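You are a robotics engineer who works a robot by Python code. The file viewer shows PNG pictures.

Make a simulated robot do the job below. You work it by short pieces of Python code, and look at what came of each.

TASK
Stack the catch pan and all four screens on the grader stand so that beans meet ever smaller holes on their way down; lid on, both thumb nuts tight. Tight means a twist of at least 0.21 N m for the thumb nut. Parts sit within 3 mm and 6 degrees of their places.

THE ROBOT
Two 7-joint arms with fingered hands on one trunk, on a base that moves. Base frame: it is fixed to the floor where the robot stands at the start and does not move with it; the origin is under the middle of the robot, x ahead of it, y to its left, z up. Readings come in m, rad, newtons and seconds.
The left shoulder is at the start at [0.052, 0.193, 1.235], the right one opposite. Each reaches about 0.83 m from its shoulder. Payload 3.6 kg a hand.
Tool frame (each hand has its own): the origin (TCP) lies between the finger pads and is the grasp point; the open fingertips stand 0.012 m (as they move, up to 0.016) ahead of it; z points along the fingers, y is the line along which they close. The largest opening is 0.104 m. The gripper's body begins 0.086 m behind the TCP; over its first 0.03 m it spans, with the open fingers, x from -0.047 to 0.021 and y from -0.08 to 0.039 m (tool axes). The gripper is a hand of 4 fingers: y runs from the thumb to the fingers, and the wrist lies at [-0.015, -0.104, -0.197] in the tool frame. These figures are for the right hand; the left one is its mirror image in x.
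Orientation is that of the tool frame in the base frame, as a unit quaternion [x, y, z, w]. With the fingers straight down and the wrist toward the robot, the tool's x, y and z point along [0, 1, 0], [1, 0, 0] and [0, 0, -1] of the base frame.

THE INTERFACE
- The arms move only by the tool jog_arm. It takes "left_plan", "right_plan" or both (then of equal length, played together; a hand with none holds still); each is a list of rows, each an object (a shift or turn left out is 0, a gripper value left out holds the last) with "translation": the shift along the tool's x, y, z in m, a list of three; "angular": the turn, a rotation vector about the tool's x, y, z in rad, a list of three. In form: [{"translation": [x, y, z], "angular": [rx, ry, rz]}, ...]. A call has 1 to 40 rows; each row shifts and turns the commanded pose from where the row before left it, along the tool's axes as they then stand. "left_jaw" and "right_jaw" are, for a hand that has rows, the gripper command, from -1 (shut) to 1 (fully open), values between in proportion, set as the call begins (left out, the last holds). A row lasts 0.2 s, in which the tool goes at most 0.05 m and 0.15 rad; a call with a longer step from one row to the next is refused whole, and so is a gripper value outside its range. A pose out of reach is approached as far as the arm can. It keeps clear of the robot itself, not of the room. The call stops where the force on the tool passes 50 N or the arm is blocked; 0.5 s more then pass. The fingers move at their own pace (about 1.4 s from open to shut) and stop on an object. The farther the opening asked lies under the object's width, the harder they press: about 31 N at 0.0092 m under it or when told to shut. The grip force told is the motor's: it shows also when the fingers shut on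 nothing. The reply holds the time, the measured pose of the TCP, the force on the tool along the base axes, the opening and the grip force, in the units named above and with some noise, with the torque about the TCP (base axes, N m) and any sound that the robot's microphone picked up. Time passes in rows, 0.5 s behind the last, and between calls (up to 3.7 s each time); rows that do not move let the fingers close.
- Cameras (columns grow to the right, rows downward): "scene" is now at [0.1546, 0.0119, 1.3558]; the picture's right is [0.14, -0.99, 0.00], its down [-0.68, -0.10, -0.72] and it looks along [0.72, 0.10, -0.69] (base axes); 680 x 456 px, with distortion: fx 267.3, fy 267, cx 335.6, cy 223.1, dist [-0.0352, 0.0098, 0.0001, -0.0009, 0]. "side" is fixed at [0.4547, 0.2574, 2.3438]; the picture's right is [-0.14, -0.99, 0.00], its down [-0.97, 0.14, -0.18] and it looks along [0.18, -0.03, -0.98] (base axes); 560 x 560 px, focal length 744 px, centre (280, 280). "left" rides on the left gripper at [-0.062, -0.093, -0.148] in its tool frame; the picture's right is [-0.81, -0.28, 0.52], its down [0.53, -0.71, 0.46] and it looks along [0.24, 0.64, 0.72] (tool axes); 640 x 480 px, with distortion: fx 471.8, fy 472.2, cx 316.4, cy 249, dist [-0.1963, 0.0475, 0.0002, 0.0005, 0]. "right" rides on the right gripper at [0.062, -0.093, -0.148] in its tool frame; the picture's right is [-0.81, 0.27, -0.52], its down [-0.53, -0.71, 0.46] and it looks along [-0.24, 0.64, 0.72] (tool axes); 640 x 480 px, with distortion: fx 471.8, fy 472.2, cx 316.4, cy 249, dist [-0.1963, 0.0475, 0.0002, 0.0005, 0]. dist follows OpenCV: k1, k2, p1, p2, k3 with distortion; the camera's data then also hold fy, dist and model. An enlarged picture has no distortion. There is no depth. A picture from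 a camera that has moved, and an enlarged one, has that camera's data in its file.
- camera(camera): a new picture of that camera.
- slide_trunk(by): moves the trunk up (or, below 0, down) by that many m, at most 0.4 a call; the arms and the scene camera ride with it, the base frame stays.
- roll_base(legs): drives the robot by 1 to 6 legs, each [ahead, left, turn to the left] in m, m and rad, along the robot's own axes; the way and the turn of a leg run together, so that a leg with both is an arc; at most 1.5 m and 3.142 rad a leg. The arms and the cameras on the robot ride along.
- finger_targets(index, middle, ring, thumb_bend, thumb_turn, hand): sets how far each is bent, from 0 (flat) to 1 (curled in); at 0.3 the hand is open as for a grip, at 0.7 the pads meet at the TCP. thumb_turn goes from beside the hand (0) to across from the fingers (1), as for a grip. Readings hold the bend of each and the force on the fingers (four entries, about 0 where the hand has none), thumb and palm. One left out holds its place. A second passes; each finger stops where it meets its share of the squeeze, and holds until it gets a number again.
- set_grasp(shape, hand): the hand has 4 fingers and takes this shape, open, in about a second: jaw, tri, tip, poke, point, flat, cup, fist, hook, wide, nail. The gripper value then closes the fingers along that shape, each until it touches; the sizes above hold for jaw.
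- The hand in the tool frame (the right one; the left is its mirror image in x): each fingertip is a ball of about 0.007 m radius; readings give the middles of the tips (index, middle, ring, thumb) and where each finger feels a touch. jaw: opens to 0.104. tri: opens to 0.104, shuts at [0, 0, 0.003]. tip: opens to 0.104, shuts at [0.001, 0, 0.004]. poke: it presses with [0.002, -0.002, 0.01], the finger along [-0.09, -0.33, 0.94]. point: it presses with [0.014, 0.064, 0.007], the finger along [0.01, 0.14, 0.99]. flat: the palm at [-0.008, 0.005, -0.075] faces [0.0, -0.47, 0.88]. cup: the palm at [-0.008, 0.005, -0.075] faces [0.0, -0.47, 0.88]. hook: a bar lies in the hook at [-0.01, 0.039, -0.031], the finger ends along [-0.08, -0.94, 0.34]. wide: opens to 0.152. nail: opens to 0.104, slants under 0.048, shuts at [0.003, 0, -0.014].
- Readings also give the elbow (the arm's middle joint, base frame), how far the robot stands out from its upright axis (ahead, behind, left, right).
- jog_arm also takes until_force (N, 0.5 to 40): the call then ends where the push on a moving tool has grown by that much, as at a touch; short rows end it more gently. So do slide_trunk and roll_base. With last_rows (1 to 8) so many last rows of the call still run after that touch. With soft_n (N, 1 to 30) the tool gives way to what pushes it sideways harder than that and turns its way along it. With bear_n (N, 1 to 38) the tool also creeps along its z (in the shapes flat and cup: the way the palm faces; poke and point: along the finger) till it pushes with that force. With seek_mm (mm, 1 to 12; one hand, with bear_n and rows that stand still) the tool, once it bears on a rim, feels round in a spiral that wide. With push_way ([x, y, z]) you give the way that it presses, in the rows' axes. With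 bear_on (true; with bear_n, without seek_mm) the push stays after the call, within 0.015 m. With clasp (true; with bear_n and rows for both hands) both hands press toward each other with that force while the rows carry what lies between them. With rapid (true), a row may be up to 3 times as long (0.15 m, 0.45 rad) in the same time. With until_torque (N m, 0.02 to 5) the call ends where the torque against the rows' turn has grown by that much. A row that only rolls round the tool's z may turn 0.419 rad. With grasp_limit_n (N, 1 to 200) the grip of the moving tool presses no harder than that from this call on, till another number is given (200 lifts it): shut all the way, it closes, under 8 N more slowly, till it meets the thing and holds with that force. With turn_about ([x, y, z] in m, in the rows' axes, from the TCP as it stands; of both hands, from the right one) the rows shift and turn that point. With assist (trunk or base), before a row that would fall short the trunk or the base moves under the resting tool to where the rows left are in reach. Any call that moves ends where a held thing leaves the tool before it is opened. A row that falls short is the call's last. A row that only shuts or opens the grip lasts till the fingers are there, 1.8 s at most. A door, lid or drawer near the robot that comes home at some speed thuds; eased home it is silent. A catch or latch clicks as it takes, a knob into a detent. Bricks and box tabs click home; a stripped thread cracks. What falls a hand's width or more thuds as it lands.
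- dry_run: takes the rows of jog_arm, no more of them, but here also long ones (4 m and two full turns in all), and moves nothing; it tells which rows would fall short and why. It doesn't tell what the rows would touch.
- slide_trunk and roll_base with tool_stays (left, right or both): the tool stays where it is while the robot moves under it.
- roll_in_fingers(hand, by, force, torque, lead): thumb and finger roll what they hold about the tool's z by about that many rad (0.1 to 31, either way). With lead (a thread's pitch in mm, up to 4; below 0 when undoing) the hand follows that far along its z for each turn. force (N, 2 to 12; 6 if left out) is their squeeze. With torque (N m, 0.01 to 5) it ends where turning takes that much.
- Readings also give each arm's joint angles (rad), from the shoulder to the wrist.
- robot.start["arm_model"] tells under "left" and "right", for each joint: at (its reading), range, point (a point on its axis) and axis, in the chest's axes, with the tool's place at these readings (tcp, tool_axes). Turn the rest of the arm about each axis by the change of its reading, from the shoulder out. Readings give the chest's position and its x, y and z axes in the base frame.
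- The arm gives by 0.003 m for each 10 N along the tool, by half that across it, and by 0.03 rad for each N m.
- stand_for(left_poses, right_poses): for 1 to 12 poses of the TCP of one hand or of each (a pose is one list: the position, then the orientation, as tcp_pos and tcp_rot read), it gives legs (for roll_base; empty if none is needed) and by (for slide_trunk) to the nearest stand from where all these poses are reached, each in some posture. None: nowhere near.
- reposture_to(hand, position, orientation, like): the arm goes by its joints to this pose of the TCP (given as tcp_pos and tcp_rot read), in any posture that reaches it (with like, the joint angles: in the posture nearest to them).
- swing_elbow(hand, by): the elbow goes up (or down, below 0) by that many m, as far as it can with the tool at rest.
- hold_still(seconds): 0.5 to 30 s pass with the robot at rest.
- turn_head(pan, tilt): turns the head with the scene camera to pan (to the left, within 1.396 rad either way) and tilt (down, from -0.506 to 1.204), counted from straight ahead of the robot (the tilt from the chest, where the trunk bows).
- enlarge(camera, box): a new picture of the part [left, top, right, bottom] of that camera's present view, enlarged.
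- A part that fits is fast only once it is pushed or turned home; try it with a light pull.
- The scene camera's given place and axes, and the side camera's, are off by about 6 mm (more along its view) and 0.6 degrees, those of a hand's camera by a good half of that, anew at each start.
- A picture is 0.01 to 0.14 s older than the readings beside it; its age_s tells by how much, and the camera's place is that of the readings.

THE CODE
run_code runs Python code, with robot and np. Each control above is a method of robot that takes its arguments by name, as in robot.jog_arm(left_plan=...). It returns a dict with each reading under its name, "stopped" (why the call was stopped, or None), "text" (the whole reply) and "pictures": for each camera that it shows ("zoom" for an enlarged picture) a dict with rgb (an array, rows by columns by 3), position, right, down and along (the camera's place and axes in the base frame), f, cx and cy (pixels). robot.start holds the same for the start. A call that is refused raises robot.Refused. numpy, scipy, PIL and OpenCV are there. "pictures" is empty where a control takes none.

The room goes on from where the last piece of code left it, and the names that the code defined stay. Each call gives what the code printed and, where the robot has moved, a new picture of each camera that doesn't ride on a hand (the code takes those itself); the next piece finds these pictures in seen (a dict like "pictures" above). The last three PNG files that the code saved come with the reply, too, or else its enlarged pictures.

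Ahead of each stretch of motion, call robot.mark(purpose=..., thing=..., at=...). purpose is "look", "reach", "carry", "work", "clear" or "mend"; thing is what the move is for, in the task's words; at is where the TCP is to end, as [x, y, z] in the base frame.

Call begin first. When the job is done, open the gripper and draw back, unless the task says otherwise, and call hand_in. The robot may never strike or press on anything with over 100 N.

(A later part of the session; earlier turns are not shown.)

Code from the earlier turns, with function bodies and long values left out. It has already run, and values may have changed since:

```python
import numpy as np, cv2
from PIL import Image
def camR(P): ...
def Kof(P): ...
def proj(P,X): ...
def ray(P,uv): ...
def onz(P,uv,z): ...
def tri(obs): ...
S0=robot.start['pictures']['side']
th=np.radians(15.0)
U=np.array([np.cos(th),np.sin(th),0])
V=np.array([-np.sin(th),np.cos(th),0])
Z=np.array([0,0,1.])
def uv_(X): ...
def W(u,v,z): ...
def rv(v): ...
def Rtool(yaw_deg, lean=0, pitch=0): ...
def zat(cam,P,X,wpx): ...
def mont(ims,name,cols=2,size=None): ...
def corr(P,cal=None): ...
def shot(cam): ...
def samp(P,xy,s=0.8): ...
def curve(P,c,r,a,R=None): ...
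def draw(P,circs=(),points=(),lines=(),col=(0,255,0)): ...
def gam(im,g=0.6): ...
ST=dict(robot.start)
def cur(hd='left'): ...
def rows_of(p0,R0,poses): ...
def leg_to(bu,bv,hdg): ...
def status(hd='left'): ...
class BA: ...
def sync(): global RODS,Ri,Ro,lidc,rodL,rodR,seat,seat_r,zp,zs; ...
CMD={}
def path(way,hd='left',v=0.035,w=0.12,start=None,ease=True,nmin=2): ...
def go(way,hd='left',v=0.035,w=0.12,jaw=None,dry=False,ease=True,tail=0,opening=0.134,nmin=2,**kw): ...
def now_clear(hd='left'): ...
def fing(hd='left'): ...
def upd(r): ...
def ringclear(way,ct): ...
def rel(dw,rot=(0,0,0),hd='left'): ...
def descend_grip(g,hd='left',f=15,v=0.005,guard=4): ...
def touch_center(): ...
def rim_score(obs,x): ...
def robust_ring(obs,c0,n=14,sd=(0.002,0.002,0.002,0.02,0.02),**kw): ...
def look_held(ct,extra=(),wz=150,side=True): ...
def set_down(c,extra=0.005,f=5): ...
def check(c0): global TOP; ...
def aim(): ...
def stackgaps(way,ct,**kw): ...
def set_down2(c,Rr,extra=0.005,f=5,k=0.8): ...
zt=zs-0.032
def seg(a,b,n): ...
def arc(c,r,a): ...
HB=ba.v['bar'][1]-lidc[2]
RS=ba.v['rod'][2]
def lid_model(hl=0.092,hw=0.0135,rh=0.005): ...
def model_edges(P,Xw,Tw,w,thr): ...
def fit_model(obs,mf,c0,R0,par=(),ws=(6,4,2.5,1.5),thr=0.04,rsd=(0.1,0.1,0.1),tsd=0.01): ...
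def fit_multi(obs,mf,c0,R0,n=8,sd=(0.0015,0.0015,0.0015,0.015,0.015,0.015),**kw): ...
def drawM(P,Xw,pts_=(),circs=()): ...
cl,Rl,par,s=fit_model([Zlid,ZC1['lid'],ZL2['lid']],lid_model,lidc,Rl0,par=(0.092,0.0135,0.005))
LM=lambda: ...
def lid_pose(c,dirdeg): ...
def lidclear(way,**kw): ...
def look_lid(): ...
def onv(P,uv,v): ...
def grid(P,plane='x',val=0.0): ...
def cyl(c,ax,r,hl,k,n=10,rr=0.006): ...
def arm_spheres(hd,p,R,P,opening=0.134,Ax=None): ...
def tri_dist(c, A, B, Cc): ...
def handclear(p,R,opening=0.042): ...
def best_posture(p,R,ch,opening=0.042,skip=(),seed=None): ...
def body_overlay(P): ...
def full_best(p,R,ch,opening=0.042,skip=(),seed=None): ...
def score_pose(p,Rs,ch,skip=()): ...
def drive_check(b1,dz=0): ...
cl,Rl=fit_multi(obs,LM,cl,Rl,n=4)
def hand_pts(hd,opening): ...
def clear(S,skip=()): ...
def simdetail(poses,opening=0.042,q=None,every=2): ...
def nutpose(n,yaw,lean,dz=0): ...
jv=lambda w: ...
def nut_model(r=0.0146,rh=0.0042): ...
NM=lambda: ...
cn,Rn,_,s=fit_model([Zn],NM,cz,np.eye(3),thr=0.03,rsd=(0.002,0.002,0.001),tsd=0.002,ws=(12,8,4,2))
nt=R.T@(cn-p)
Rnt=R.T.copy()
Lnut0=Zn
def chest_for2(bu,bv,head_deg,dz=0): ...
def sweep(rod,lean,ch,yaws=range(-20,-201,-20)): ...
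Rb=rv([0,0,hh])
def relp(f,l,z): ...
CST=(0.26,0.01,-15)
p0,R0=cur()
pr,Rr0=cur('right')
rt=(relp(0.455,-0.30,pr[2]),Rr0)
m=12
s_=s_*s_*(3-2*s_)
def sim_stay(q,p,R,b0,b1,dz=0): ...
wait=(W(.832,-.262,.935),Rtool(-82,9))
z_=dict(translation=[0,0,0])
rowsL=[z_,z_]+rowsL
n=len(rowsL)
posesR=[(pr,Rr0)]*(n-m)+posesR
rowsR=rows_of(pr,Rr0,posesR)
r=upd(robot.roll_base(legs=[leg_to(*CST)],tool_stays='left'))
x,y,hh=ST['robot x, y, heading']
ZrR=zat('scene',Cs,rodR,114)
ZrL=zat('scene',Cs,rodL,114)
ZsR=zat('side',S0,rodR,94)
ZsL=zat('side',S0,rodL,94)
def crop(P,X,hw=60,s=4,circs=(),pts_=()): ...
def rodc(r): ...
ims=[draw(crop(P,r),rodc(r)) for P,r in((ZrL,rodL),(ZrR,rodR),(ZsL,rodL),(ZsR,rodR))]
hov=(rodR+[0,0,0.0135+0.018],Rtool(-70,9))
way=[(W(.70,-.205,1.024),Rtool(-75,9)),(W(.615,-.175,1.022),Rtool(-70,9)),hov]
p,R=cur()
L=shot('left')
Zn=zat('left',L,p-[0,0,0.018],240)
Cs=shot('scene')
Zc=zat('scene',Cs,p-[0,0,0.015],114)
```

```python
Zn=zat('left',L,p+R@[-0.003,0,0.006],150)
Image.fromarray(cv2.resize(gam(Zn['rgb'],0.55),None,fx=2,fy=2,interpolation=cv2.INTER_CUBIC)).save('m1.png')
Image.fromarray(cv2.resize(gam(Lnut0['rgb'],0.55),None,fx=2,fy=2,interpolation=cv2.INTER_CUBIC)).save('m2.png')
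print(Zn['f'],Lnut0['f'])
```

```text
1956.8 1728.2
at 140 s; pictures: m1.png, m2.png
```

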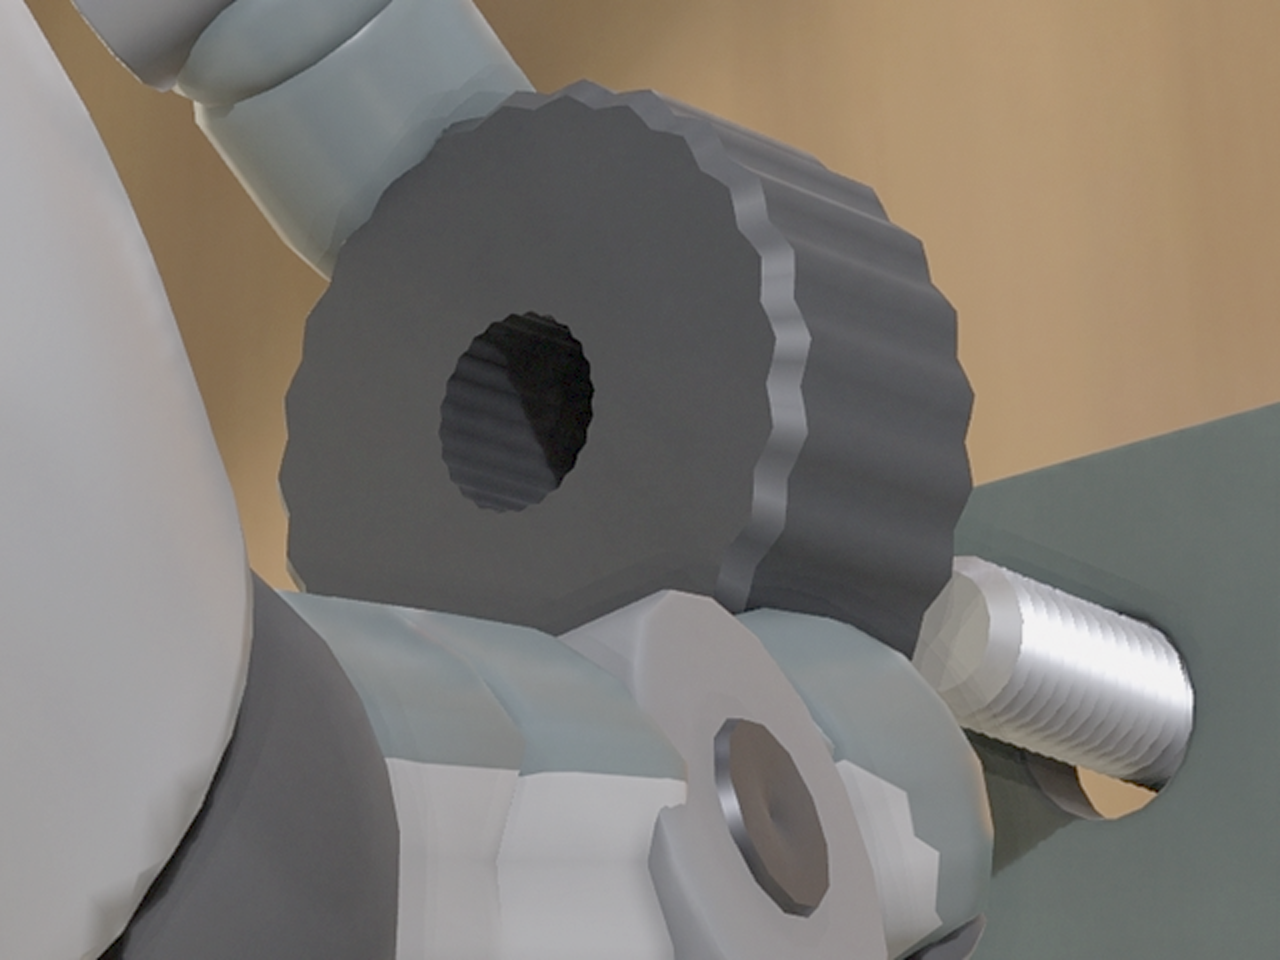

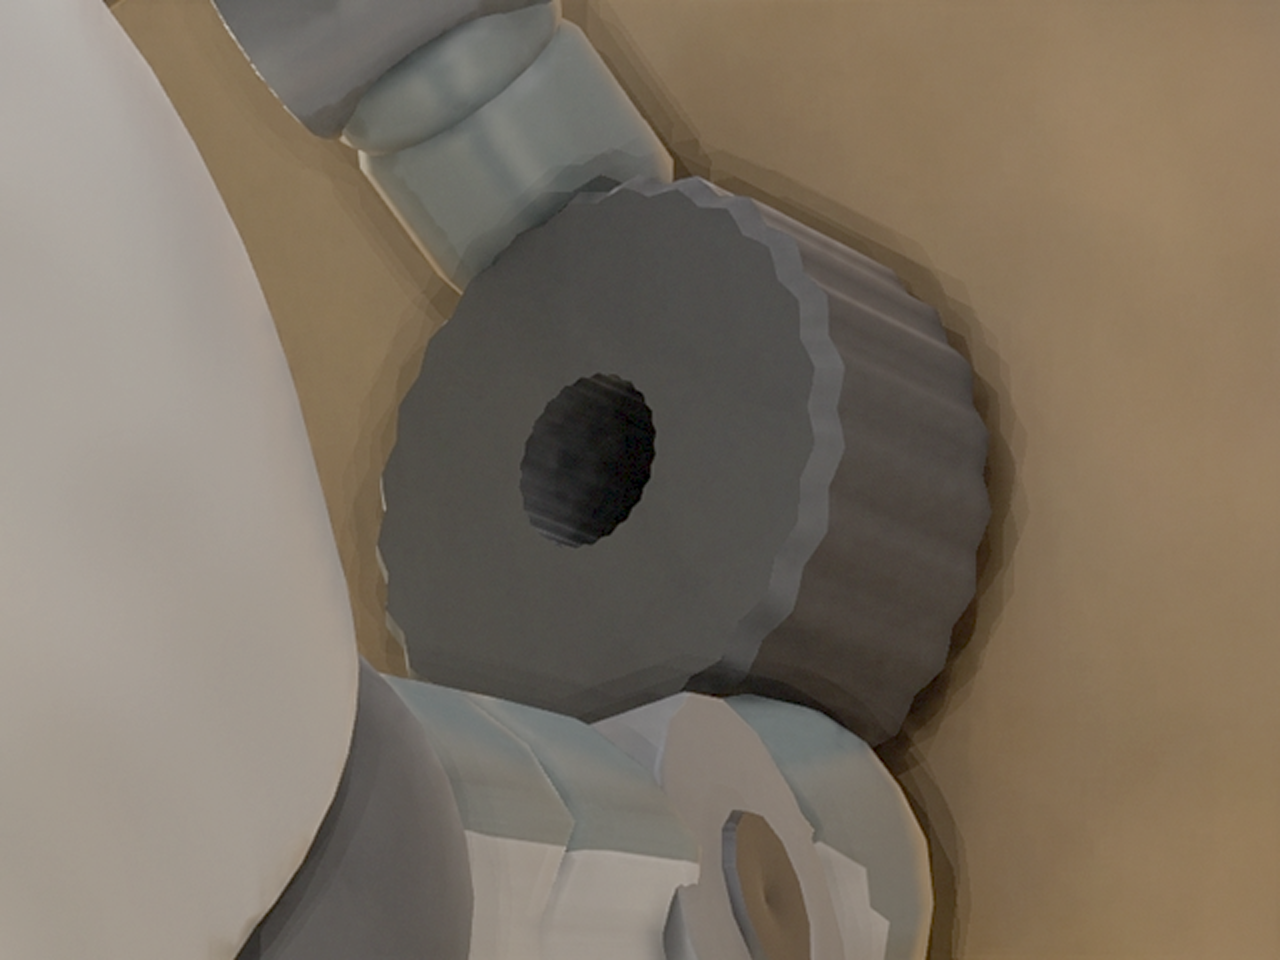

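```python
def star(r,z,dl):
    k=np.arange(49); a=k*np.pi/24; rr=r*np.where(k%2,1-dl,1); Pp=np.c_[rr*np.cos(a),rr*np.sin(a),np.full(49,z)]
    Xs=[];Ts=[]
    for t in (0.2,0.5,0.8): Xs.append(Pp[:-1]+t*np.diff(Pp,axis=0)); Ts.append(np.diff(Pp,axis=0))
    Xs=np.vstack(Xs); Ts=np.vstack(Ts); return Xs,Ts/np.linalg.norm(Ts,axis=1)[:,None]
def nut_star(view,ro=0.015,rt=0.0142,ch=0.0008,hh=0.014,rh=0.0044,dl=0.035):
    # view: horizontal direction to the camera, in the nut's axes
    out=[]
    for (Xs,Ts),lim in((star(rt,0,dl),-2),(star(rh,0,dl),-2),(star(ro,-ch,dl),-0.3),(star(ro,-hh,dl),0.15)):
        k=(Xs[:,:2]@view)/np.linalg.norm(Xs[:,:2],axis=1)>lim; out.append((Xs[k],Ts[k]))
    return np.vstack([o[0] for o in out]),np.vstack([o[1] for o in out])
def viewdir(P,c,R):
    v=(R.T@(corr(P)['position']-c))[:2]; return v/np.linalg.norm(v)
def spin_search(P,c,R,par,thr=0.025,**kw):
    out=[]
    for s in np.radians([0,3.75,7.5,11.25]):
        R1=R@rv([0,0,s]); vw=viewdir(P,c,R1); out.append(fit_model([P],lambda *a:nut_star(vw,*(a or par)),c,R1,thr=thr,**kw))
    return max(out,key=lambda o:o[3])
Qref=corr(Lnut0); cref=onz(Qref,(587.5/2-0.25,460/2-0.25),zt+0.014); print(uv_(cref))
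par0=(0.015,0.0142,0.0008,0.014,0.0044,0.035)
out=[]
for s in np.radians([0,3.75,7.5,11.25]):
    R1=rv([0,0,s]); vw=viewdir(Lnut0,cref,R1)
    out.append(fit_model([Lnut0],lambda a,b,c_,d,e,f:nut_star(vw,a,b,c_,d,e,f*10),cref,R1,par=par0[:5]+(0.0035,),thr=0.025,rsd=(0.002,0.002,0.2),tsd=0.0003,ws=(5,4,3,2,2)))
    print(uv_(out[-1][0]),out[-1][2],out[-1][3])
cr_,Rr_,parS,_=max(out,key=lambda o:o[3]); parS=tuple(parS[:5])+(parS[5]*10,)
# present pose: start from picked ridge points
Q=corr(Zn); hv=lambda u,v:(u/2-0.25,v/2-0.25)
top=[(585,80),(651,89),(713,125),(762,180),(794,251),(810,338),(806,430),(785,527)]; bot=[None,None,(873,187),(922,240),(957,312),(973,396),(971,487),(952,580)]
obj=[[0,0,0]]; img=[hv(517,412)]
for k,(a,b) in enumerate(zip(top,bot)):
    d=np.array([np.cos(-k*np.pi/12),np.sin(-k*np.pi/12)])*parS[0]; obj.append([*d,-parS[2]]); img.append(hv(*a))
    if b: obj.append([*d,-parS[3]]); img.append(hv(*b))
obj=np.array(obj,float); img=np.array(img,float)
ok,rvec,tvec=cv2.solvePnP(obj,img,Kof(Q),None,flags=cv2.SOLVEPNP_SQPNP)
Rn=camR(Q).T@cv2.Rodrigues(rvec)[0]; cn=Q['position']+camR(Q).T@tvec.ravel(); print('pnp',uv_(cn),uv_(Rn[:,2]),np.abs(proj(Q,cn+obj@Rn.T)-img).max())
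vw=viewdir(Zn,cn,Rn); cn,Rn,_,s=fit_model([Zn],lambda:nut_star(vw,*parS),cn,Rn,thr=0.025,ws=(4,3,2,2)); print('edge',uv_(cn),uv_(Rn[:,2]),s,'in tool',R.T@(cn-p),R.T@Rn[:,2])
def dS(P,c,Rn_,circs=()):
    P2=dict(P); P2['rgb']=gam(P['rgb'],0.55); return drawM(P2,c+nut_star(viewdir(P,c,Rn_),*parS)[0]@Rn_.T,circs=circs)
mont([dS(Lnut0,cr_,Rr_),dS(Zn,cn,Rn,rodc(rodR))],'m1.png')
```

```text
[ 0.9535 -0.5764  0.8153]
Traceback (most recent call last):
  File "code85", line 25, in <module>
    out.append(fit_model([Lnut0],lambda a,b,c_,d,e,f:nut_star(vw,a,b,c_,d,e,f*10),cref,R1,par=par0[:5]+(0.0035,),thr=0.025,rsd=(0.002,0.002,0.2),tsd=0.0003,ws=(5,4,3,2,2)))
               ~~~~~~~~~^^^^^^^^^^^^^^^^^^^^^^^^^^^^^^^^^^^^^^^^^^^^^^^^^^^^^^^^^^^^^^^^^^^^^^^^^^^^^^^^^^^^^^^^^^^^^^^^^^^^^^^^^^^^^^^^^^^^^^^^^^^^^^^^^^^^^^^^^^^^^^^^^^^
  File "code62", line 29, in fit_model
    x=least_squares(f,x,x_scale=[0.001]*3+[0.01]*3+[0.001]*len(par)).x
      ~~~~~~~~~~~~~^^^^^^^^^^^^^^^^^^^^^^^^^^^^^^^^^^^^^^^^^^^^^^^^^
  File "code62", line 27, in f
    Xw=world(x)[0]; r=np.concatenate([(((proj(Q,Xw)-e)*n).sum(1)*m)[ok] for Q,ok,e,n,m in E])/sc
                                         ~~~~~~~~~~^~
ValueError: operands could not be broadcast together with shapes (439,2) (438,2)
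at 140 s; pictures: none, as the robot has not moved
```

```python
_U48=star(1,0,0.035)[0][:,:2]; _U48/=np.linalg.norm(_U48,axis=1)[:,None]
def nut_star(view,ro=0.015,rt=0.0142,ch=0.0008,hh=0.014,rh=0.0044,dl=0.035):
    out=[]
    for (Xs,Ts),lim in((star(rt,0,dl),-2),(star(rh,0,dl),-2),(star(ro,-ch,dl),-0.3),(star(ro,-hh,dl),0.15)):
        k=_U48@view>lim; out.append((Xs[k],Ts[k]))
    return np.vstack([o[0] for o in out]),np.vstack([o[1] for o in out])
out=[]
for s in np.radians([0,3.75,7.5,11.25]):
    R1=rv([0,0,s]); vw=viewdir(Lnut0,cref,R1)
    out.append(fit_model([Lnut0],lambda a,b,c_,d,e,f:nut_star(vw,a,b,c_,d,e,f*10),cref,R1,par=par0[:5]+(0.0035,),thr=0.025,rsd=(0.002,0.002,0.2),tsd=0.0003,ws=(5,4,3,2,2)))
    print(uv_(out[-1][0]),out[-1][2],out[-1][3])
cr_,Rr_,parS,_=max(out,key=lambda o:o[3]); parS=tuple(parS[:5])+(parS[5]*10,)
Q=corr(Zn); hv=lambda u,v:(u/2-0.25,v/2-0.25)
top=[(585,80),(651,89),(713,125),(762,180),(794,251),(810,338),(806,430),(785,527)]; bot=[None,None,(873,187),(922,240),(957,312),(973,396),(971,487),(952,580)]
obj=[[0,0,0]]; img=[hv(517,412)]
for k,(a,b) in enumerate(zip(top,bot)):
    d=np.array([np.cos(-k*np.pi/12),np.sin(-k*np.pi/12)])*parS[0]; obj.append([*d,-parS[2]]); img.append(hv(*a))
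    if b: obj.append([*d,-parS[3]]); img.append(hv(*b))
obj=np.array(obj,float); img=np.array(img,float)
ok,rvec,tvec=cv2.solvePnP(obj,img,Kof(Q),None,flags=cv2.SOLVEPNP_SQPNP)
Rn=camR(Q).T@cv2.Rodrigues(rvec)[0]; cn=Q['position']+camR(Q).T@tvec.ravel(); print('pnp',uv_(cn),uv_(Rn[:,2]),np.abs(proj(Q,cn+obj@Rn.T)-img).max())
p,R=cur()
vw=viewdir(Zn,cn,Rn); cn,Rn,_,s=fit_model([Zn],lambda:nut_star(vw,*parS),cn,Rn,thr=0.025,ws=(4,3,2,2)); print('edge',uv_(cn),uv_(Rn[:,2]),s,'in tool',R.T@(cn-p),R.T@Rn[:,2])
def dS(P,c,Rn_,circs=()):
    P2=dict(P); P2['rgb']=gam(P['rgb'],0.55); return drawM(P2,c+nut_star(viewdir(P,c,Rn_),*parS)[0]@Rn_.T,circs=circs)
mont([dS(Lnut0,cr_,Rr_),dS(Zn,cn,Rn,rodc(rodR))],'m1.png')
```

```text
[ 0.9535 -0.5764  0.8153] [0.0151 0.0141 0.001  0.013  0.0044 0.004 ] 346
[ 0.9535 -0.5764  0.8153] [ 0.0145  0.0135  0.001   0.0145  0.0042 -0.0039] 330
[ 0.9535 -0.5764  0.8153] [0.015  0.014  0.001  0.0142 0.0044 0.0038] 329
[ 0.9535 -0.5764  0.8153] [0.0151 0.0141 0.001  0.013  0.0044 0.004 ] 350
pnp [ 0.5963 -0.1719  1.014 ] [0.0122 0.053  0.9985] 1.5112368549220037
edge [ 0.5956 -0.1715  1.015 ] [0.0103 0.0564 0.9984] 345 in tool [-0.0036 -0.0016 -0.0025] [ 0.1883 -0.0476 -0.981 ]
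at 140 s; pictures: m1.png
```

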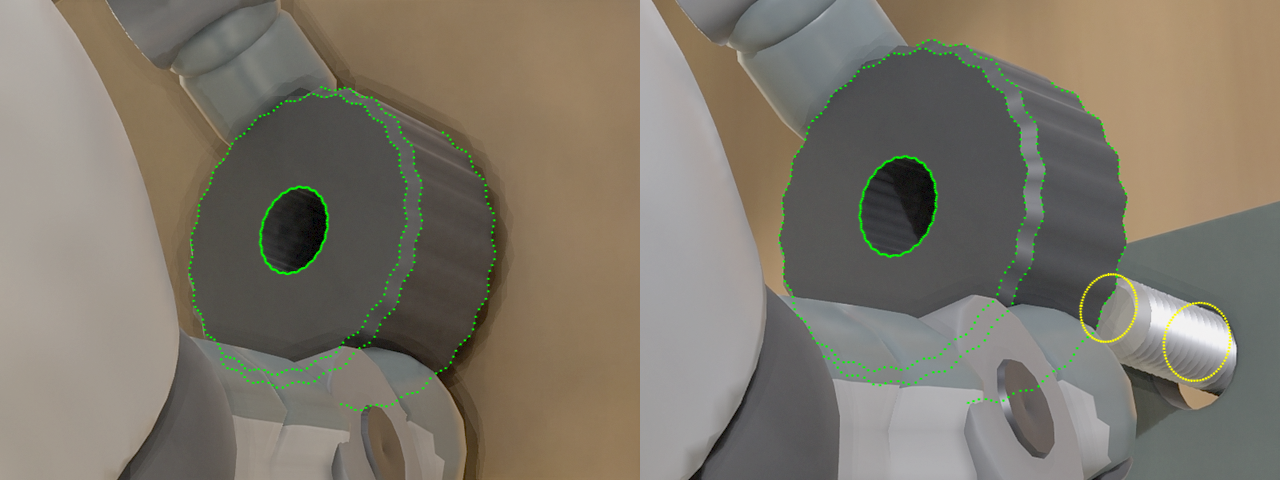

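```python
rod_seen=onz(corr(Zn),hv(952,632),rodR[2]); print('rod as seen',uv_(rod_seen),uv_(rodR))
rot=np.cross(Rn[:,2],Z); b0=cn-0.014*Rn[:,2]; b1=p+rv(rot)@(b0-p)
d=rod_seen-b1; print('rot',uv_(rot),'d',uv_(d)); z0=p[2]
nt=R.T@(cn-p); Rnt=R.T@Rn
way=[rel([d[0],d[1],-0.010],rot),rel([d[0],d[1],-0.014],rot)]
go(way,v=0.006,w=0.02,ease=False)
def look_nut(rod,wz=150,show=True,search=True):
    global nt,Rnt
    p,R=cur(); L=shot('left'); Zn=zat('left',L,p+R@[-0.003,0,0.008],wz); c0=p+R@nt; R0=R@Rnt; out=[]
    rng=np.random.default_rng(0)
    for k in range(12 if search else 1):
        dd=rng.normal(size=3)*0.0008*(k>0); R1=R0@rv([0,0,np.radians(3.75*(k%4))]); vw=viewdir(Zn,c0,R1)
        out.append(fit_model([Zn],lambda:nut_star(vw,*parS),c0+dd,R1,thr=0.025,ws=(14,9,5,3,2),tsd=0.003))
    c,Rn,_,s=max(out,key=lambda o:o[3]); nt=R.T@(c-p); Rnt=R.T@Rn
    print('score',s,'nut top',uv_(c),'n',uv_(Rn[:,2]),'in tool',nt,' bottom - rod top mm',(uv_(c-0.014*Rn[:,2]-rod)*1000).round(1))
    if show: mont([dS(Zn,c,Rn,rodc(rod)),L['rgb']],'m1.png')
    return c,Rn,Zn
fing(); cn,Rn,Zn=look_nut(rodR)
```

```text
rod as seen [ 0.5961 -0.1693  0.981 ] [ 0.597  -0.1703  0.981 ]
rot [ 0.0564 -0.0103 -0.    ] d [ 0.0005  0.0023 -0.02  ]
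rows 4 miss(uvz mm) [ 0.2 -0.2  0.7] rot mrad [-0.9  0.2  0.9]
t 141.2 uvz [ 0.5977 -0.1681  0.9992] yaw -69.91 zaxis [ 0.1568  0.1082 -0.9817] F [-0.8, 0.4, -1.2] M [0.01, 0.0, 0.01] w 0.0249 gf 9.9 stop None
  q [1.354, 0.269, -1.19, 2.185, 0.675, -1.656, 0.541] elbow [0.6201 0.1679 1.0826] chest [ 0.2856 -0.0048  1.2491] trunk [-0.467, 0.069]
  > left joints allow a turn about the tool's z of: [3.142, -2.094]
{'left_bend': [0.61, 1.0, 1.0, 0.6, 1.0], 'left_finger forces': [9.4, 0.0, 0.1, 0.0, 9.5, 0.0], 'left_fingertips': [[0.0002, 0.0181, 0.0038], [0.0086, -0.0031, -0.0592], [0.0256, -0.0043, -0.0663], [-0.0018, -0.0198, 0.0028]], 'left_touch': [[-0.0008, 0.0141, 0.0044], None, None, [-0.0015, -0.0151, 0.003]]}
score 75 nut top [ 0.5947 -0.1678  1.0011] n [ 0.047  -0.0206  0.9987] in tool [-0.0023 -0.0014 -0.0023]  bottom - rod top mm [-3.   2.8  6.1]
at 141 s; pictures: scene, side, m1.png
```

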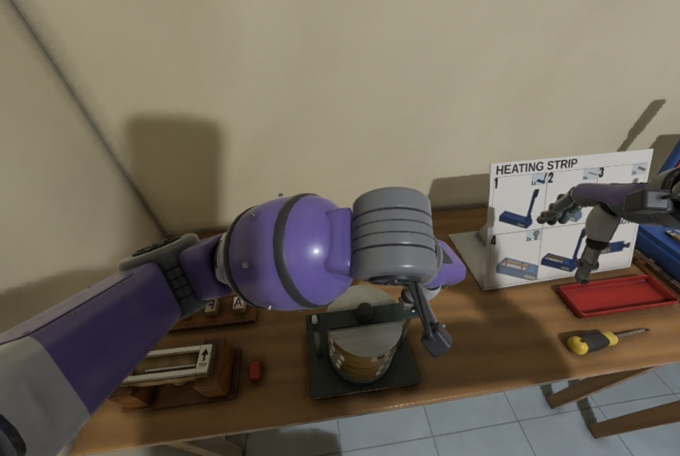

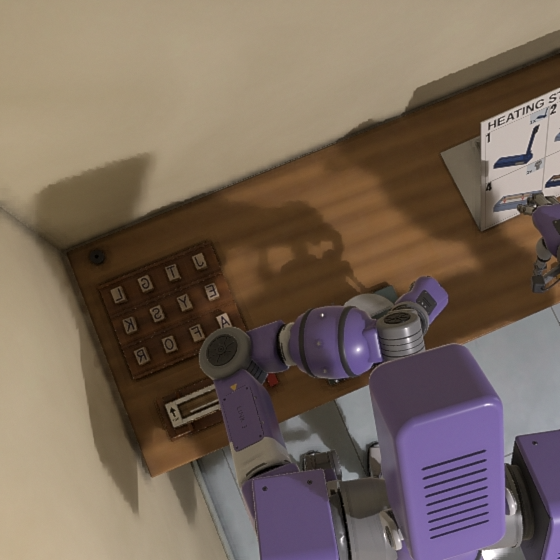

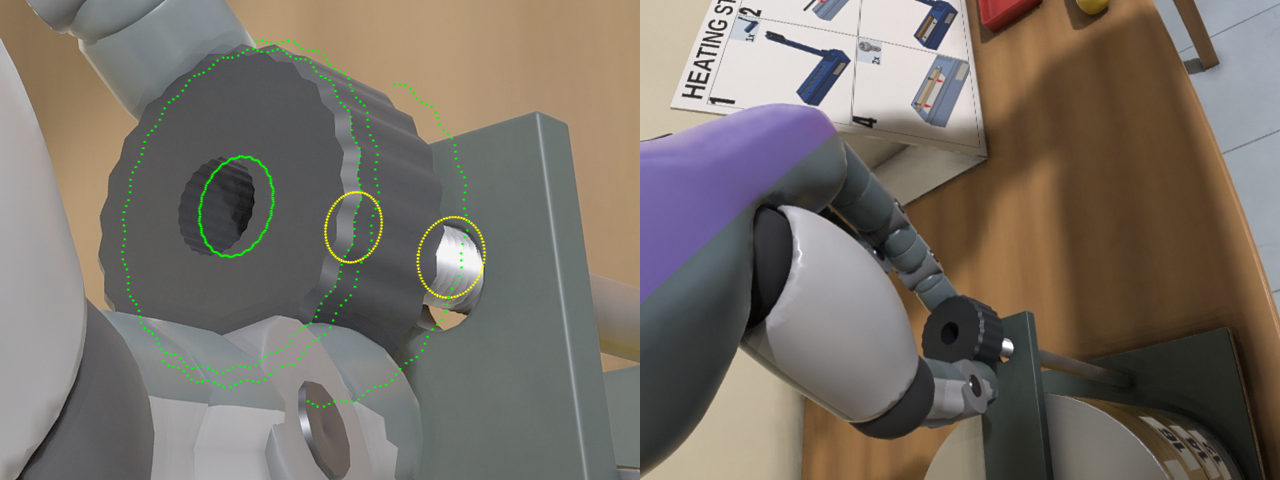

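```python
def fit_nut(Zn,c0,R0,rng=60):
    Q=corr(Zn); a=np.linspace(0,2*np.pi,40,endpoint=False)
    p_,n_=curve(Zn,c0,parS[4]*0.98,a,R0); p2,n2=curve(Zn,c0,parS[0]*0.98,a,R0); ctr=proj(Q,c0)[0]
    gg=np.arange(-rng,rng+1,2.); off=np.stack(np.meshgrid(gg,gg),-1).reshape(-1,1,2)
    inn=ctr+(p_-ctr)*0.8; outp=ctr+(p_-ctr)*1.2
    sc=np.minimum((samp(Zn,outp+off,1.5)-samp(Zn,inn+off,1.5)).mean(-1),0.25).mean(1)-0.5*samp(Zn,outp+off,1.5).mean(-1).std(1)
    o=off[sc.argmax(),0]; c1=Q['position']+ray(Q,ctr+o)*np.linalg.norm(c0-Q['position'])
    out=[]; rg=np.random.default_rng(0)
    for k in range(12):
        dd=ray(Q,ctr+o)*rg.normal()*0.002*(k>3); R1=rv(np.r_[rg.normal(size=2)*0.04*(k>3),0])@R0@rv([0,0,np.radians(3.75*(k%4))]); vw=viewdir(Zn,c1,R1)
        out.append(fit_model([Zn],lambda:nut_star(vw,*parS),c1+dd,R1,thr=0.025,ws=(8,5,3,2),tsd=0.004))
    return max(out,key=lambda o:o[3])
def look_nut(rod,wz=150,show=True):
    global nt,Rnt
    p,R=cur(); L=shot('left'); Zn=zat('left',L,p+R@[-0.003,0,0.008],wz)
    c,Rn,_,s=fit_nut(Zn,p+R@nt,R@Rnt); nt=R.T@(c-p); Rnt=R.T@Rn
    print('score',s,'nut top',uv_(c),'n',uv_(Rn[:,2]),'in tool',nt,' bottom - rod top mm',(uv_(c-0.014*Rn[:,2]-rod)*1000).round(1))
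    if show: mont([dS(Zn,c,Rn,rodc(rod)+[(cl+Rl@[(1 if rod is rodL else -1)*RS,0,HB],0.0052)]),L['rgb']],'m1.png')
    return c,Rn,Zn
cn,Rn,Zn=look_nut(rodR)
```

```text
score 335 nut top [ 0.5972 -0.1685  1.0007] n [-0.0067 -0.0458  0.9989] in tool [-0.0002  0.0001 -0.0016]  bottom - rod top mm [0.3 2.5 5.7]
at 141 s; pictures: m1.png
```

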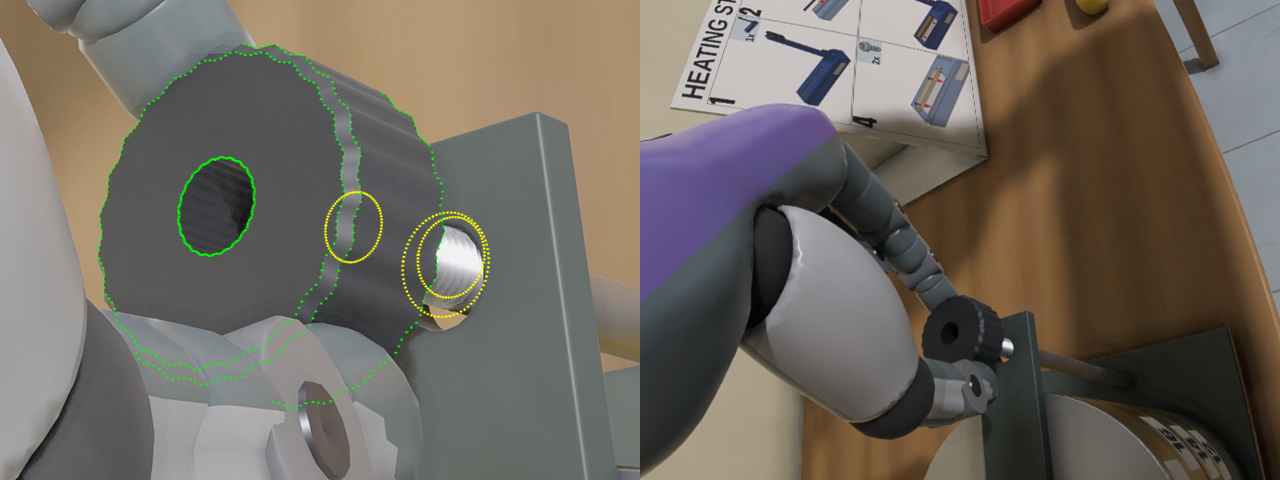

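```python
# lid pose relative to the rods, from the clean side and head views
cl,Rl=fit_multi([ZsR,ZsL,ZrR,ZrL],LM,cl,Rl,n=3,rsd=(0.003,0.003,0.05))
rodR=np.r_[tri([(corr(crop(ZrR,rodR)),(728-480,245)),(corr(crop(ZsR,rodR)),(729-480,724-480))])[0]]
rodL=np.r_[tri([(corr(crop(ZrL,rodL)),(248,243)),(corr(crop(ZsL,rodL)),(248,723-480))])[0]]
print(uv_(rodL),uv_(rodR)); RODS=[uv_(rodL),uv_(rodR)]
def bar_end(s):
    ah=np.linspace(0,2*np.pi,36,endpoint=False); hl,hw,rh=par
    parts=[arc([s*RS,0,HB],rh,ah),seg([s*hl,-hw,HB],[s*hl,hw,HB],20)]+[seg([s*0.055,t*hw,HB],[s*hl,t*hw,HB],30) for t in(1,-1)]
    return np.vstack([p[0] for p in parts]),np.vstack([p[1] for p in parts])
def seen_shift(P,s):
    Xm,Tm=bar_end(s); Xw=cl+Xm@Rl.T; Tw=Tm@Rl.T; Q=corr(P); best=(-1,)
    for du in np.arange(-0.004,0.0041,0.0002):
        for dv in np.arange(-0.004,0.0041,0.0002):
            d=du*U+dv*V; p=proj(Q,Xw+d); t=proj(Q,Xw+d+1e-4*Tw)-p; t/=np.linalg.norm(t,axis=1)[:,None]; n=np.c_[t[:,1],-t[:,0]]
            H,Wd=P['rgb'].shape[:2]; ok=(p[:,0]>2)&(p[:,1]>2)&(p[:,0]<Wd-3)&(p[:,1]<H-3)
            sc=(np.minimum(np.linalg.norm(samp(P,p+1.2*n,1.2)-samp(P,p-1.2*n,1.2),axis=-1),0.12)*ok).sum()
            if sc>best[0]: best=(sc,d)
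    print('bar seen shifted mm',(uv_(best[1])*1000).round(1)); return best[1]
sh=seen_shift(Zn,-1)
print('bottom - rod mm',(uv_(cn-0.014*Rn[:,2]-rodR-sh)*1000).round(1))
mont([drawM(Zn,cl+sh+bar_end(-1)[0]@Rl.T,circs=[(rodR+sh-[0,0,0.0162],0.0042)])],'m1.png',cols=1)
```

```text
472 [ 0.5969 -0.09    0.9589] n [-0.0037 -0.0058  1.    ] dir 90.84
468 [ 0.5969 -0.0899  0.9588] n [-0.0033 -0.0028  1.    ] dir 90.77
465 [ 0.5968 -0.09    0.9589] n [-0.0045 -0.0089  1.    ] dir 90.91
[ 0.5968 -0.0105  0.9809] [ 0.5969 -0.1707  0.9807]
bar seen shifted mm [0.8 1.2 0. ]
bottom - rod mm [-0.4  1.7  6. ]
at 141 s; pictures: m1.png
```

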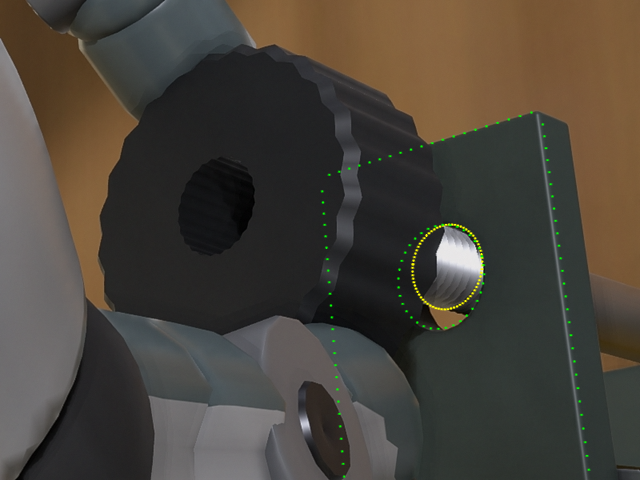

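```python
def nut_down(cn,Rn,rod,extra=0.005,f=3):
    p,R=cur(); rot=np.cross(Rn[:,2],Z); b1=p+rv(rot)@(cn-0.014*Rn[:,2]-p); d=rod-b1; z0=p[2]; print('d',uv_(d),'rot',uv_(rot))
    way=[rel([d[0],d[1],min(d[2]+0.003,-0.001)],rot),rel([d[0],d[1],d[2]-extra],rot)]
    go(way,v=0.0015,w=0.016,ease=False,until_force=f); print('sank %.1f, gap was %.1f'%((z0-cur()[0][2])*1000,-d[2]*1000)); fing()
nut_down(cn,Rn,rodR+sh)
cn,Rn,Zn=look_nut(rodR); sh=seen_shift(Zn,-1); print('bottom - rod mm',(uv_(cn-0.014*Rn[:,2]-rodR-sh)*1000).round(1))
```

```text
d [ 0.0005 -0.0011 -0.006 ] rot [-0.0458  0.0067  0.    ]
rows 9 miss(uvz mm) [1.1 0.5 4.2] rot mrad [ 2.4 -2.3  1.6]
t 143.7 uvz [ 0.5991 -0.1686  0.9917] yaw -69.90 zaxis [ 0.1527  0.0666 -0.986 ] F [1.0, -1.1, 1.0] M [-0.03, -0.01, 0.01] w 0.0261 gf 13.6 stop stopped in row 9 (left hand): the force on the tool changed by as much as was asked; the commanded pose now lies on the row's line, as far along as the tool got
  q [1.318, 0.302, -1.189, 2.199, 0.642, -1.597, 0.536] elbow [0.6166 0.1759 1.0735] chest [ 0.2856 -0.005   1.2491] trunk [-0.468, 0.069]
  > left joints allow a turn about the tool's z of: [3.665, -0.698]
  > stopped in row 9 (left hand): the force on the tool changed by as much as was asked; the commanded pose now lies on the row's line, as far along as the tool got
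sank 7.5, gap was 6.0
{'left_bend': [0.62, 1.0, 1.0, 0.61, 1.0], 'left_finger forces': [13.9, 0.0, 0.0, 0.0, 12.5, 0.1], 'left_fingertips': [[-0.0024, 0.0183, 0.004], [0.0086, -0.0031, -0.0592], [0.0256, -0.0043, -0.0663], [0.0013, -0.0202, 0.0024]], 'left_touch': [[-0.0017, 0.0149, 0.0044], None, None, [0.0008, -0.0154, 0.0027]]}
score 354 nut top [ 0.5971 -0.1696  0.9944] n [ 0.0555 -0.0086  0.9984] in tool [-0.0017  0.0002 -0.003 ]  bottom - rod top mm [-0.6  1.3 -0.3]
bar seen shifted mm [-0.8  0.4  0. ]
bottom - rod mm [ 0.2  0.9 -0.3]
at 144 s; pictures: scene, side, m1.png
```

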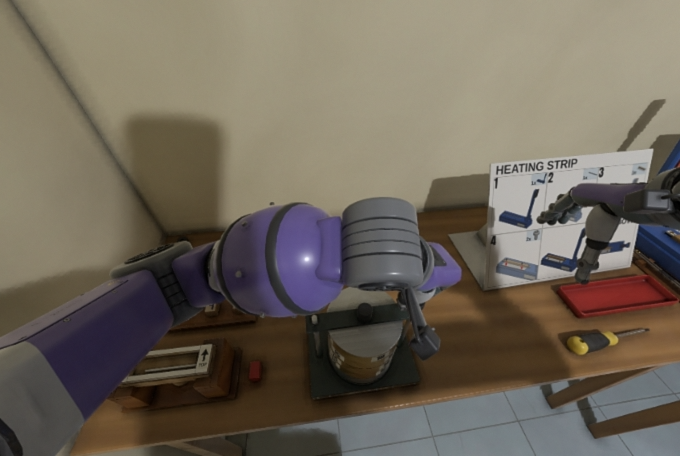

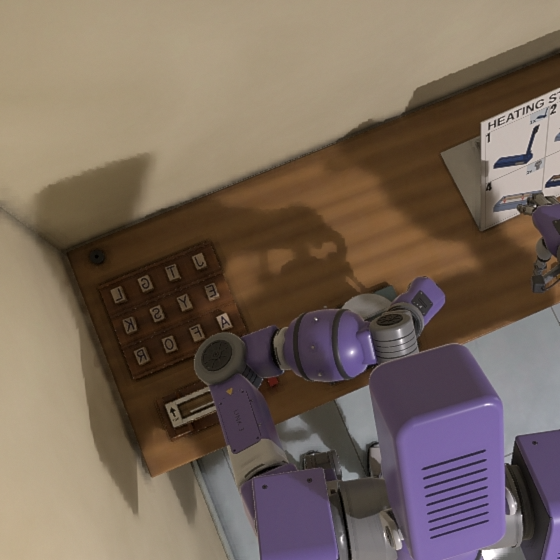

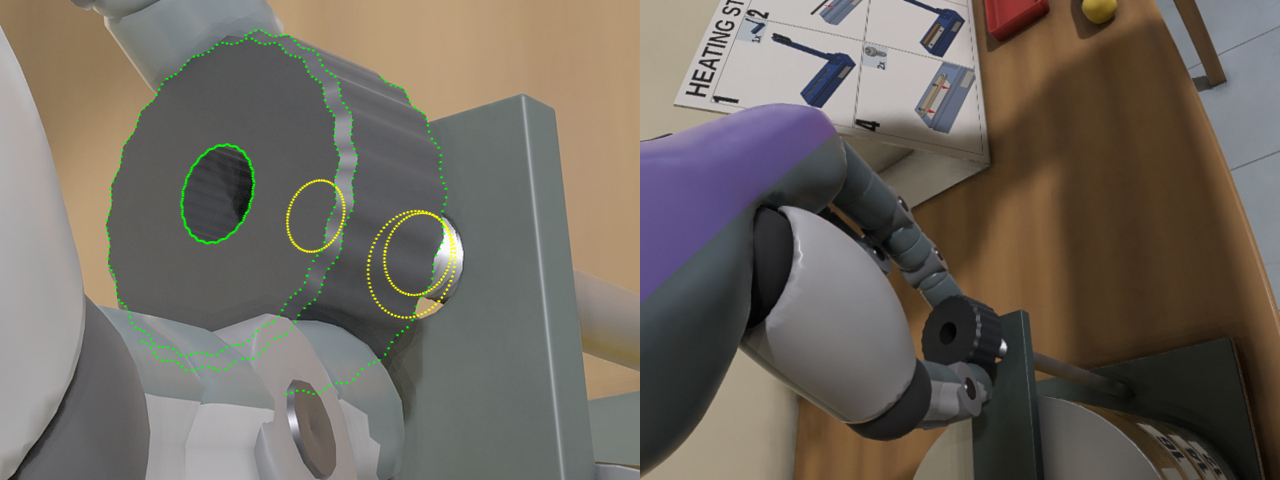

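```python
def wrist_turn(deg,pivot,pre_rot=np.zeros(3),step=0.09,npre=2,dry=False,**kw):
    p,R=cur(); poses=[]
    for k in range(npre):
        Rk=rv(pre_rot*(k+1)/npre); poses.append((pivot+Rk@(p-pivot),Rk@R))
    p1,R1=poses[-1] if poses else (p,R); n=int(np.ceil(abs(np.radians(deg))/step)); w=np.ones(n); w[[0,-1]]=0.5; ang=np.cumsum(w)/w.sum()*np.radians(deg)
    for a in ang: Rk=rv([0,0,a]); poses.append((pivot+Rk@(p1-pivot),Rk@R1))
    rows=rows_of(p,R,poses)
    if dry: print(robot.dry_run(left_plan=rows)['text'].split('\n')[0]); simdetail(poses,opening=0.03,every=4); return
    if 'bear_n' in kw: kw['push_way']=[float(k) for k in R1.T@(-Z)]
    r=upd(robot.jog_arm(left_plan=rows,**kw)); CMD['left']=None; status(); fing()
    for ln in r['text'].split('\n'):
        if not ln.startswith(('left_','right_','time_s','trunk','robot x','stands','chest','head')): print('  >',ln)
    print('TCP dz mm %.1f'%((cur()[0][2]-p[2])*1000)); return r
piv=cn-0.014*Rn[:,2]; pre=np.cross(Rn[:,2],Z)*0.7
wrist_turn(-95,piv,pre,dry=True)
```

```text
every row is in reach
[ 0.599 -0.169  0.992] e0.000 m0.30 [ 1.32  0.3  -1.2   2.21  0.62 -1.6   0.54] elb [0.62 0.18 1.07] {'rodR': (12, 'fingers'), 'stack': (15, 'thumb')}
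[ 0.599 -0.169  0.992] e0.000 m0.32 [ 1.34  0.37 -1.19  2.2   0.75 -1.44  0.31] elb [0.62 0.2  1.08] {'rodR': (12, 'fingers'), 'stack': (15, 'thumb')}
[ 0.599 -0.17   0.992] e0.000 m0.41 [ 1.38  0.43 -1.18  2.11  1.06 -1.26 -0.12] elb [0.63 0.21 1.1 ] {'rodR': (12, 'fingers'), 'stack': (15, 'thumb')}
[ 0.598 -0.171  0.992] e0.000 m0.55 [ 1.43  0.42 -1.18  1.96  1.38 -1.23 -0.61] elb [0.63 0.21 1.11] {'rodR': (12, 'fingers'), 'stack': (15, 'thumb')}
[ 0.598 -0.171  0.992] e0.000 m0.66 [ 1.47  0.35 -1.18  1.79  1.63 -1.35 -1.06] elb [0.64 0.19 1.12] {'rodR': (12, 'thumb'), 'stack': (17, 'thumb')}
[ 0.597 -0.172  0.992] e0.000 m0.49 [ 1.51  0.26 -1.19  1.63  1.77 -1.51 -1.4 ] elb [0.64 0.16 1.12] {'rodR': (12, 'thumb'), 'stack': (21, 'thumb')}
at 144 s; pictures: scene, side
```

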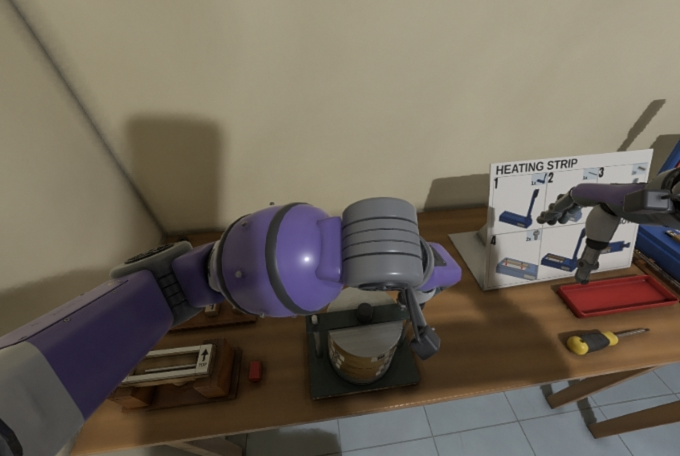

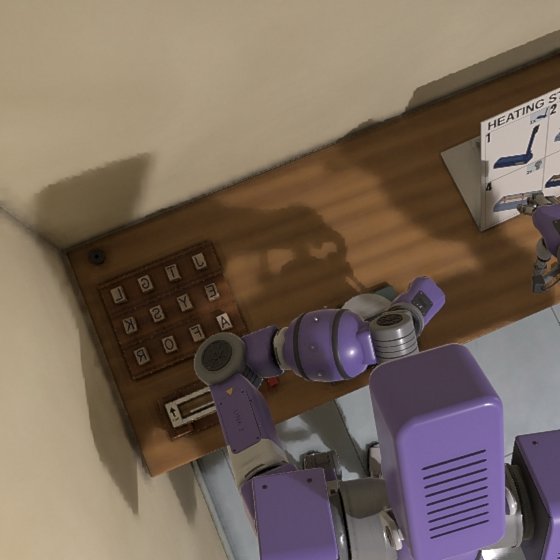

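```python
p,R=cur(); piv=p+R@np.array([-0.0012,-0.0002,0.0035])-0.0075*Rn[:,2]; print(uv_(piv),uv_(rodR))
robot.mark(purpose='work',thing='thumb nut',at=[float(k) for k in p])
r=wrist_turn(-95,piv,pre,bear_n=3,until_torque=0.2)
cn,Rn,Zn=look_nut(rodR); sh=seen_shift(Zn,-1); print('bottom - rod mm',(uv_(cn-0.014*Rn[:,2]-rodR-sh)*1000).round(1))
Cs=shot('scene'); Zc=zat('scene',Cs,rodR,114)
mont([dS(Zn,cn,Rn,rodc(rodR)),dS(Zc,cn,Rn,rodc(rodR)),gam(Zc['rgb'],0.7)],'m1.png')
```

```text
[ 0.598  -0.1685  0.9806] [ 0.5969 -0.1707  0.9807]
t 148.2 uvz [ 0.5976 -0.1699  0.9808] yaw -164.93 zaxis [ 0.0383 -0.2039 -0.9782] F [0.6, -1.9, 2.6] M [0.0, 0.02, 0.06] w 0.0223 gf 22.3 stop None
  q [1.471, 0.269, -1.178, 1.625, 1.747, -1.517, -1.414] elbow [0.6393 0.1602 1.1134] chest [ 0.2872 -0.0041  1.2481] trunk [-0.468, 0.069]
{'left_bend': [0.61, 1.0, 1.0, 0.6, 1.0], 'left_finger forces': [22.1, 0.0, 0.0, 0.0, 20.8, 0.1], 'left_fingertips': [[-0.0004, 0.0178, 0.0046], [0.0086, -0.0031, -0.0592], [0.0256, -0.0043, -0.0663], [-0.0015, -0.0183, 0.0035]], 'left_touch': [[0.0001, 0.0152, 0.0041], None, None, [-0.0002, -0.0149, 0.0032]]}
  > left joints allow a turn about the tool's z of: [2.094, -2.618]
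TCP dz mm -10.9
score 318 nut top [ 0.5974 -0.1704  0.9839] n [-0.0013  0.0007  1.    ] in tool [ 0.0011  0.0004 -0.0029]  bottom - rod top mm [  0.5   0.3 -10.8]
bar seen shifted mm [0.2 4.  0. ]
bottom - rod mm [  0.3  -3.7 -10.8]
at 148 s; pictures: scene, side, m1.png
```

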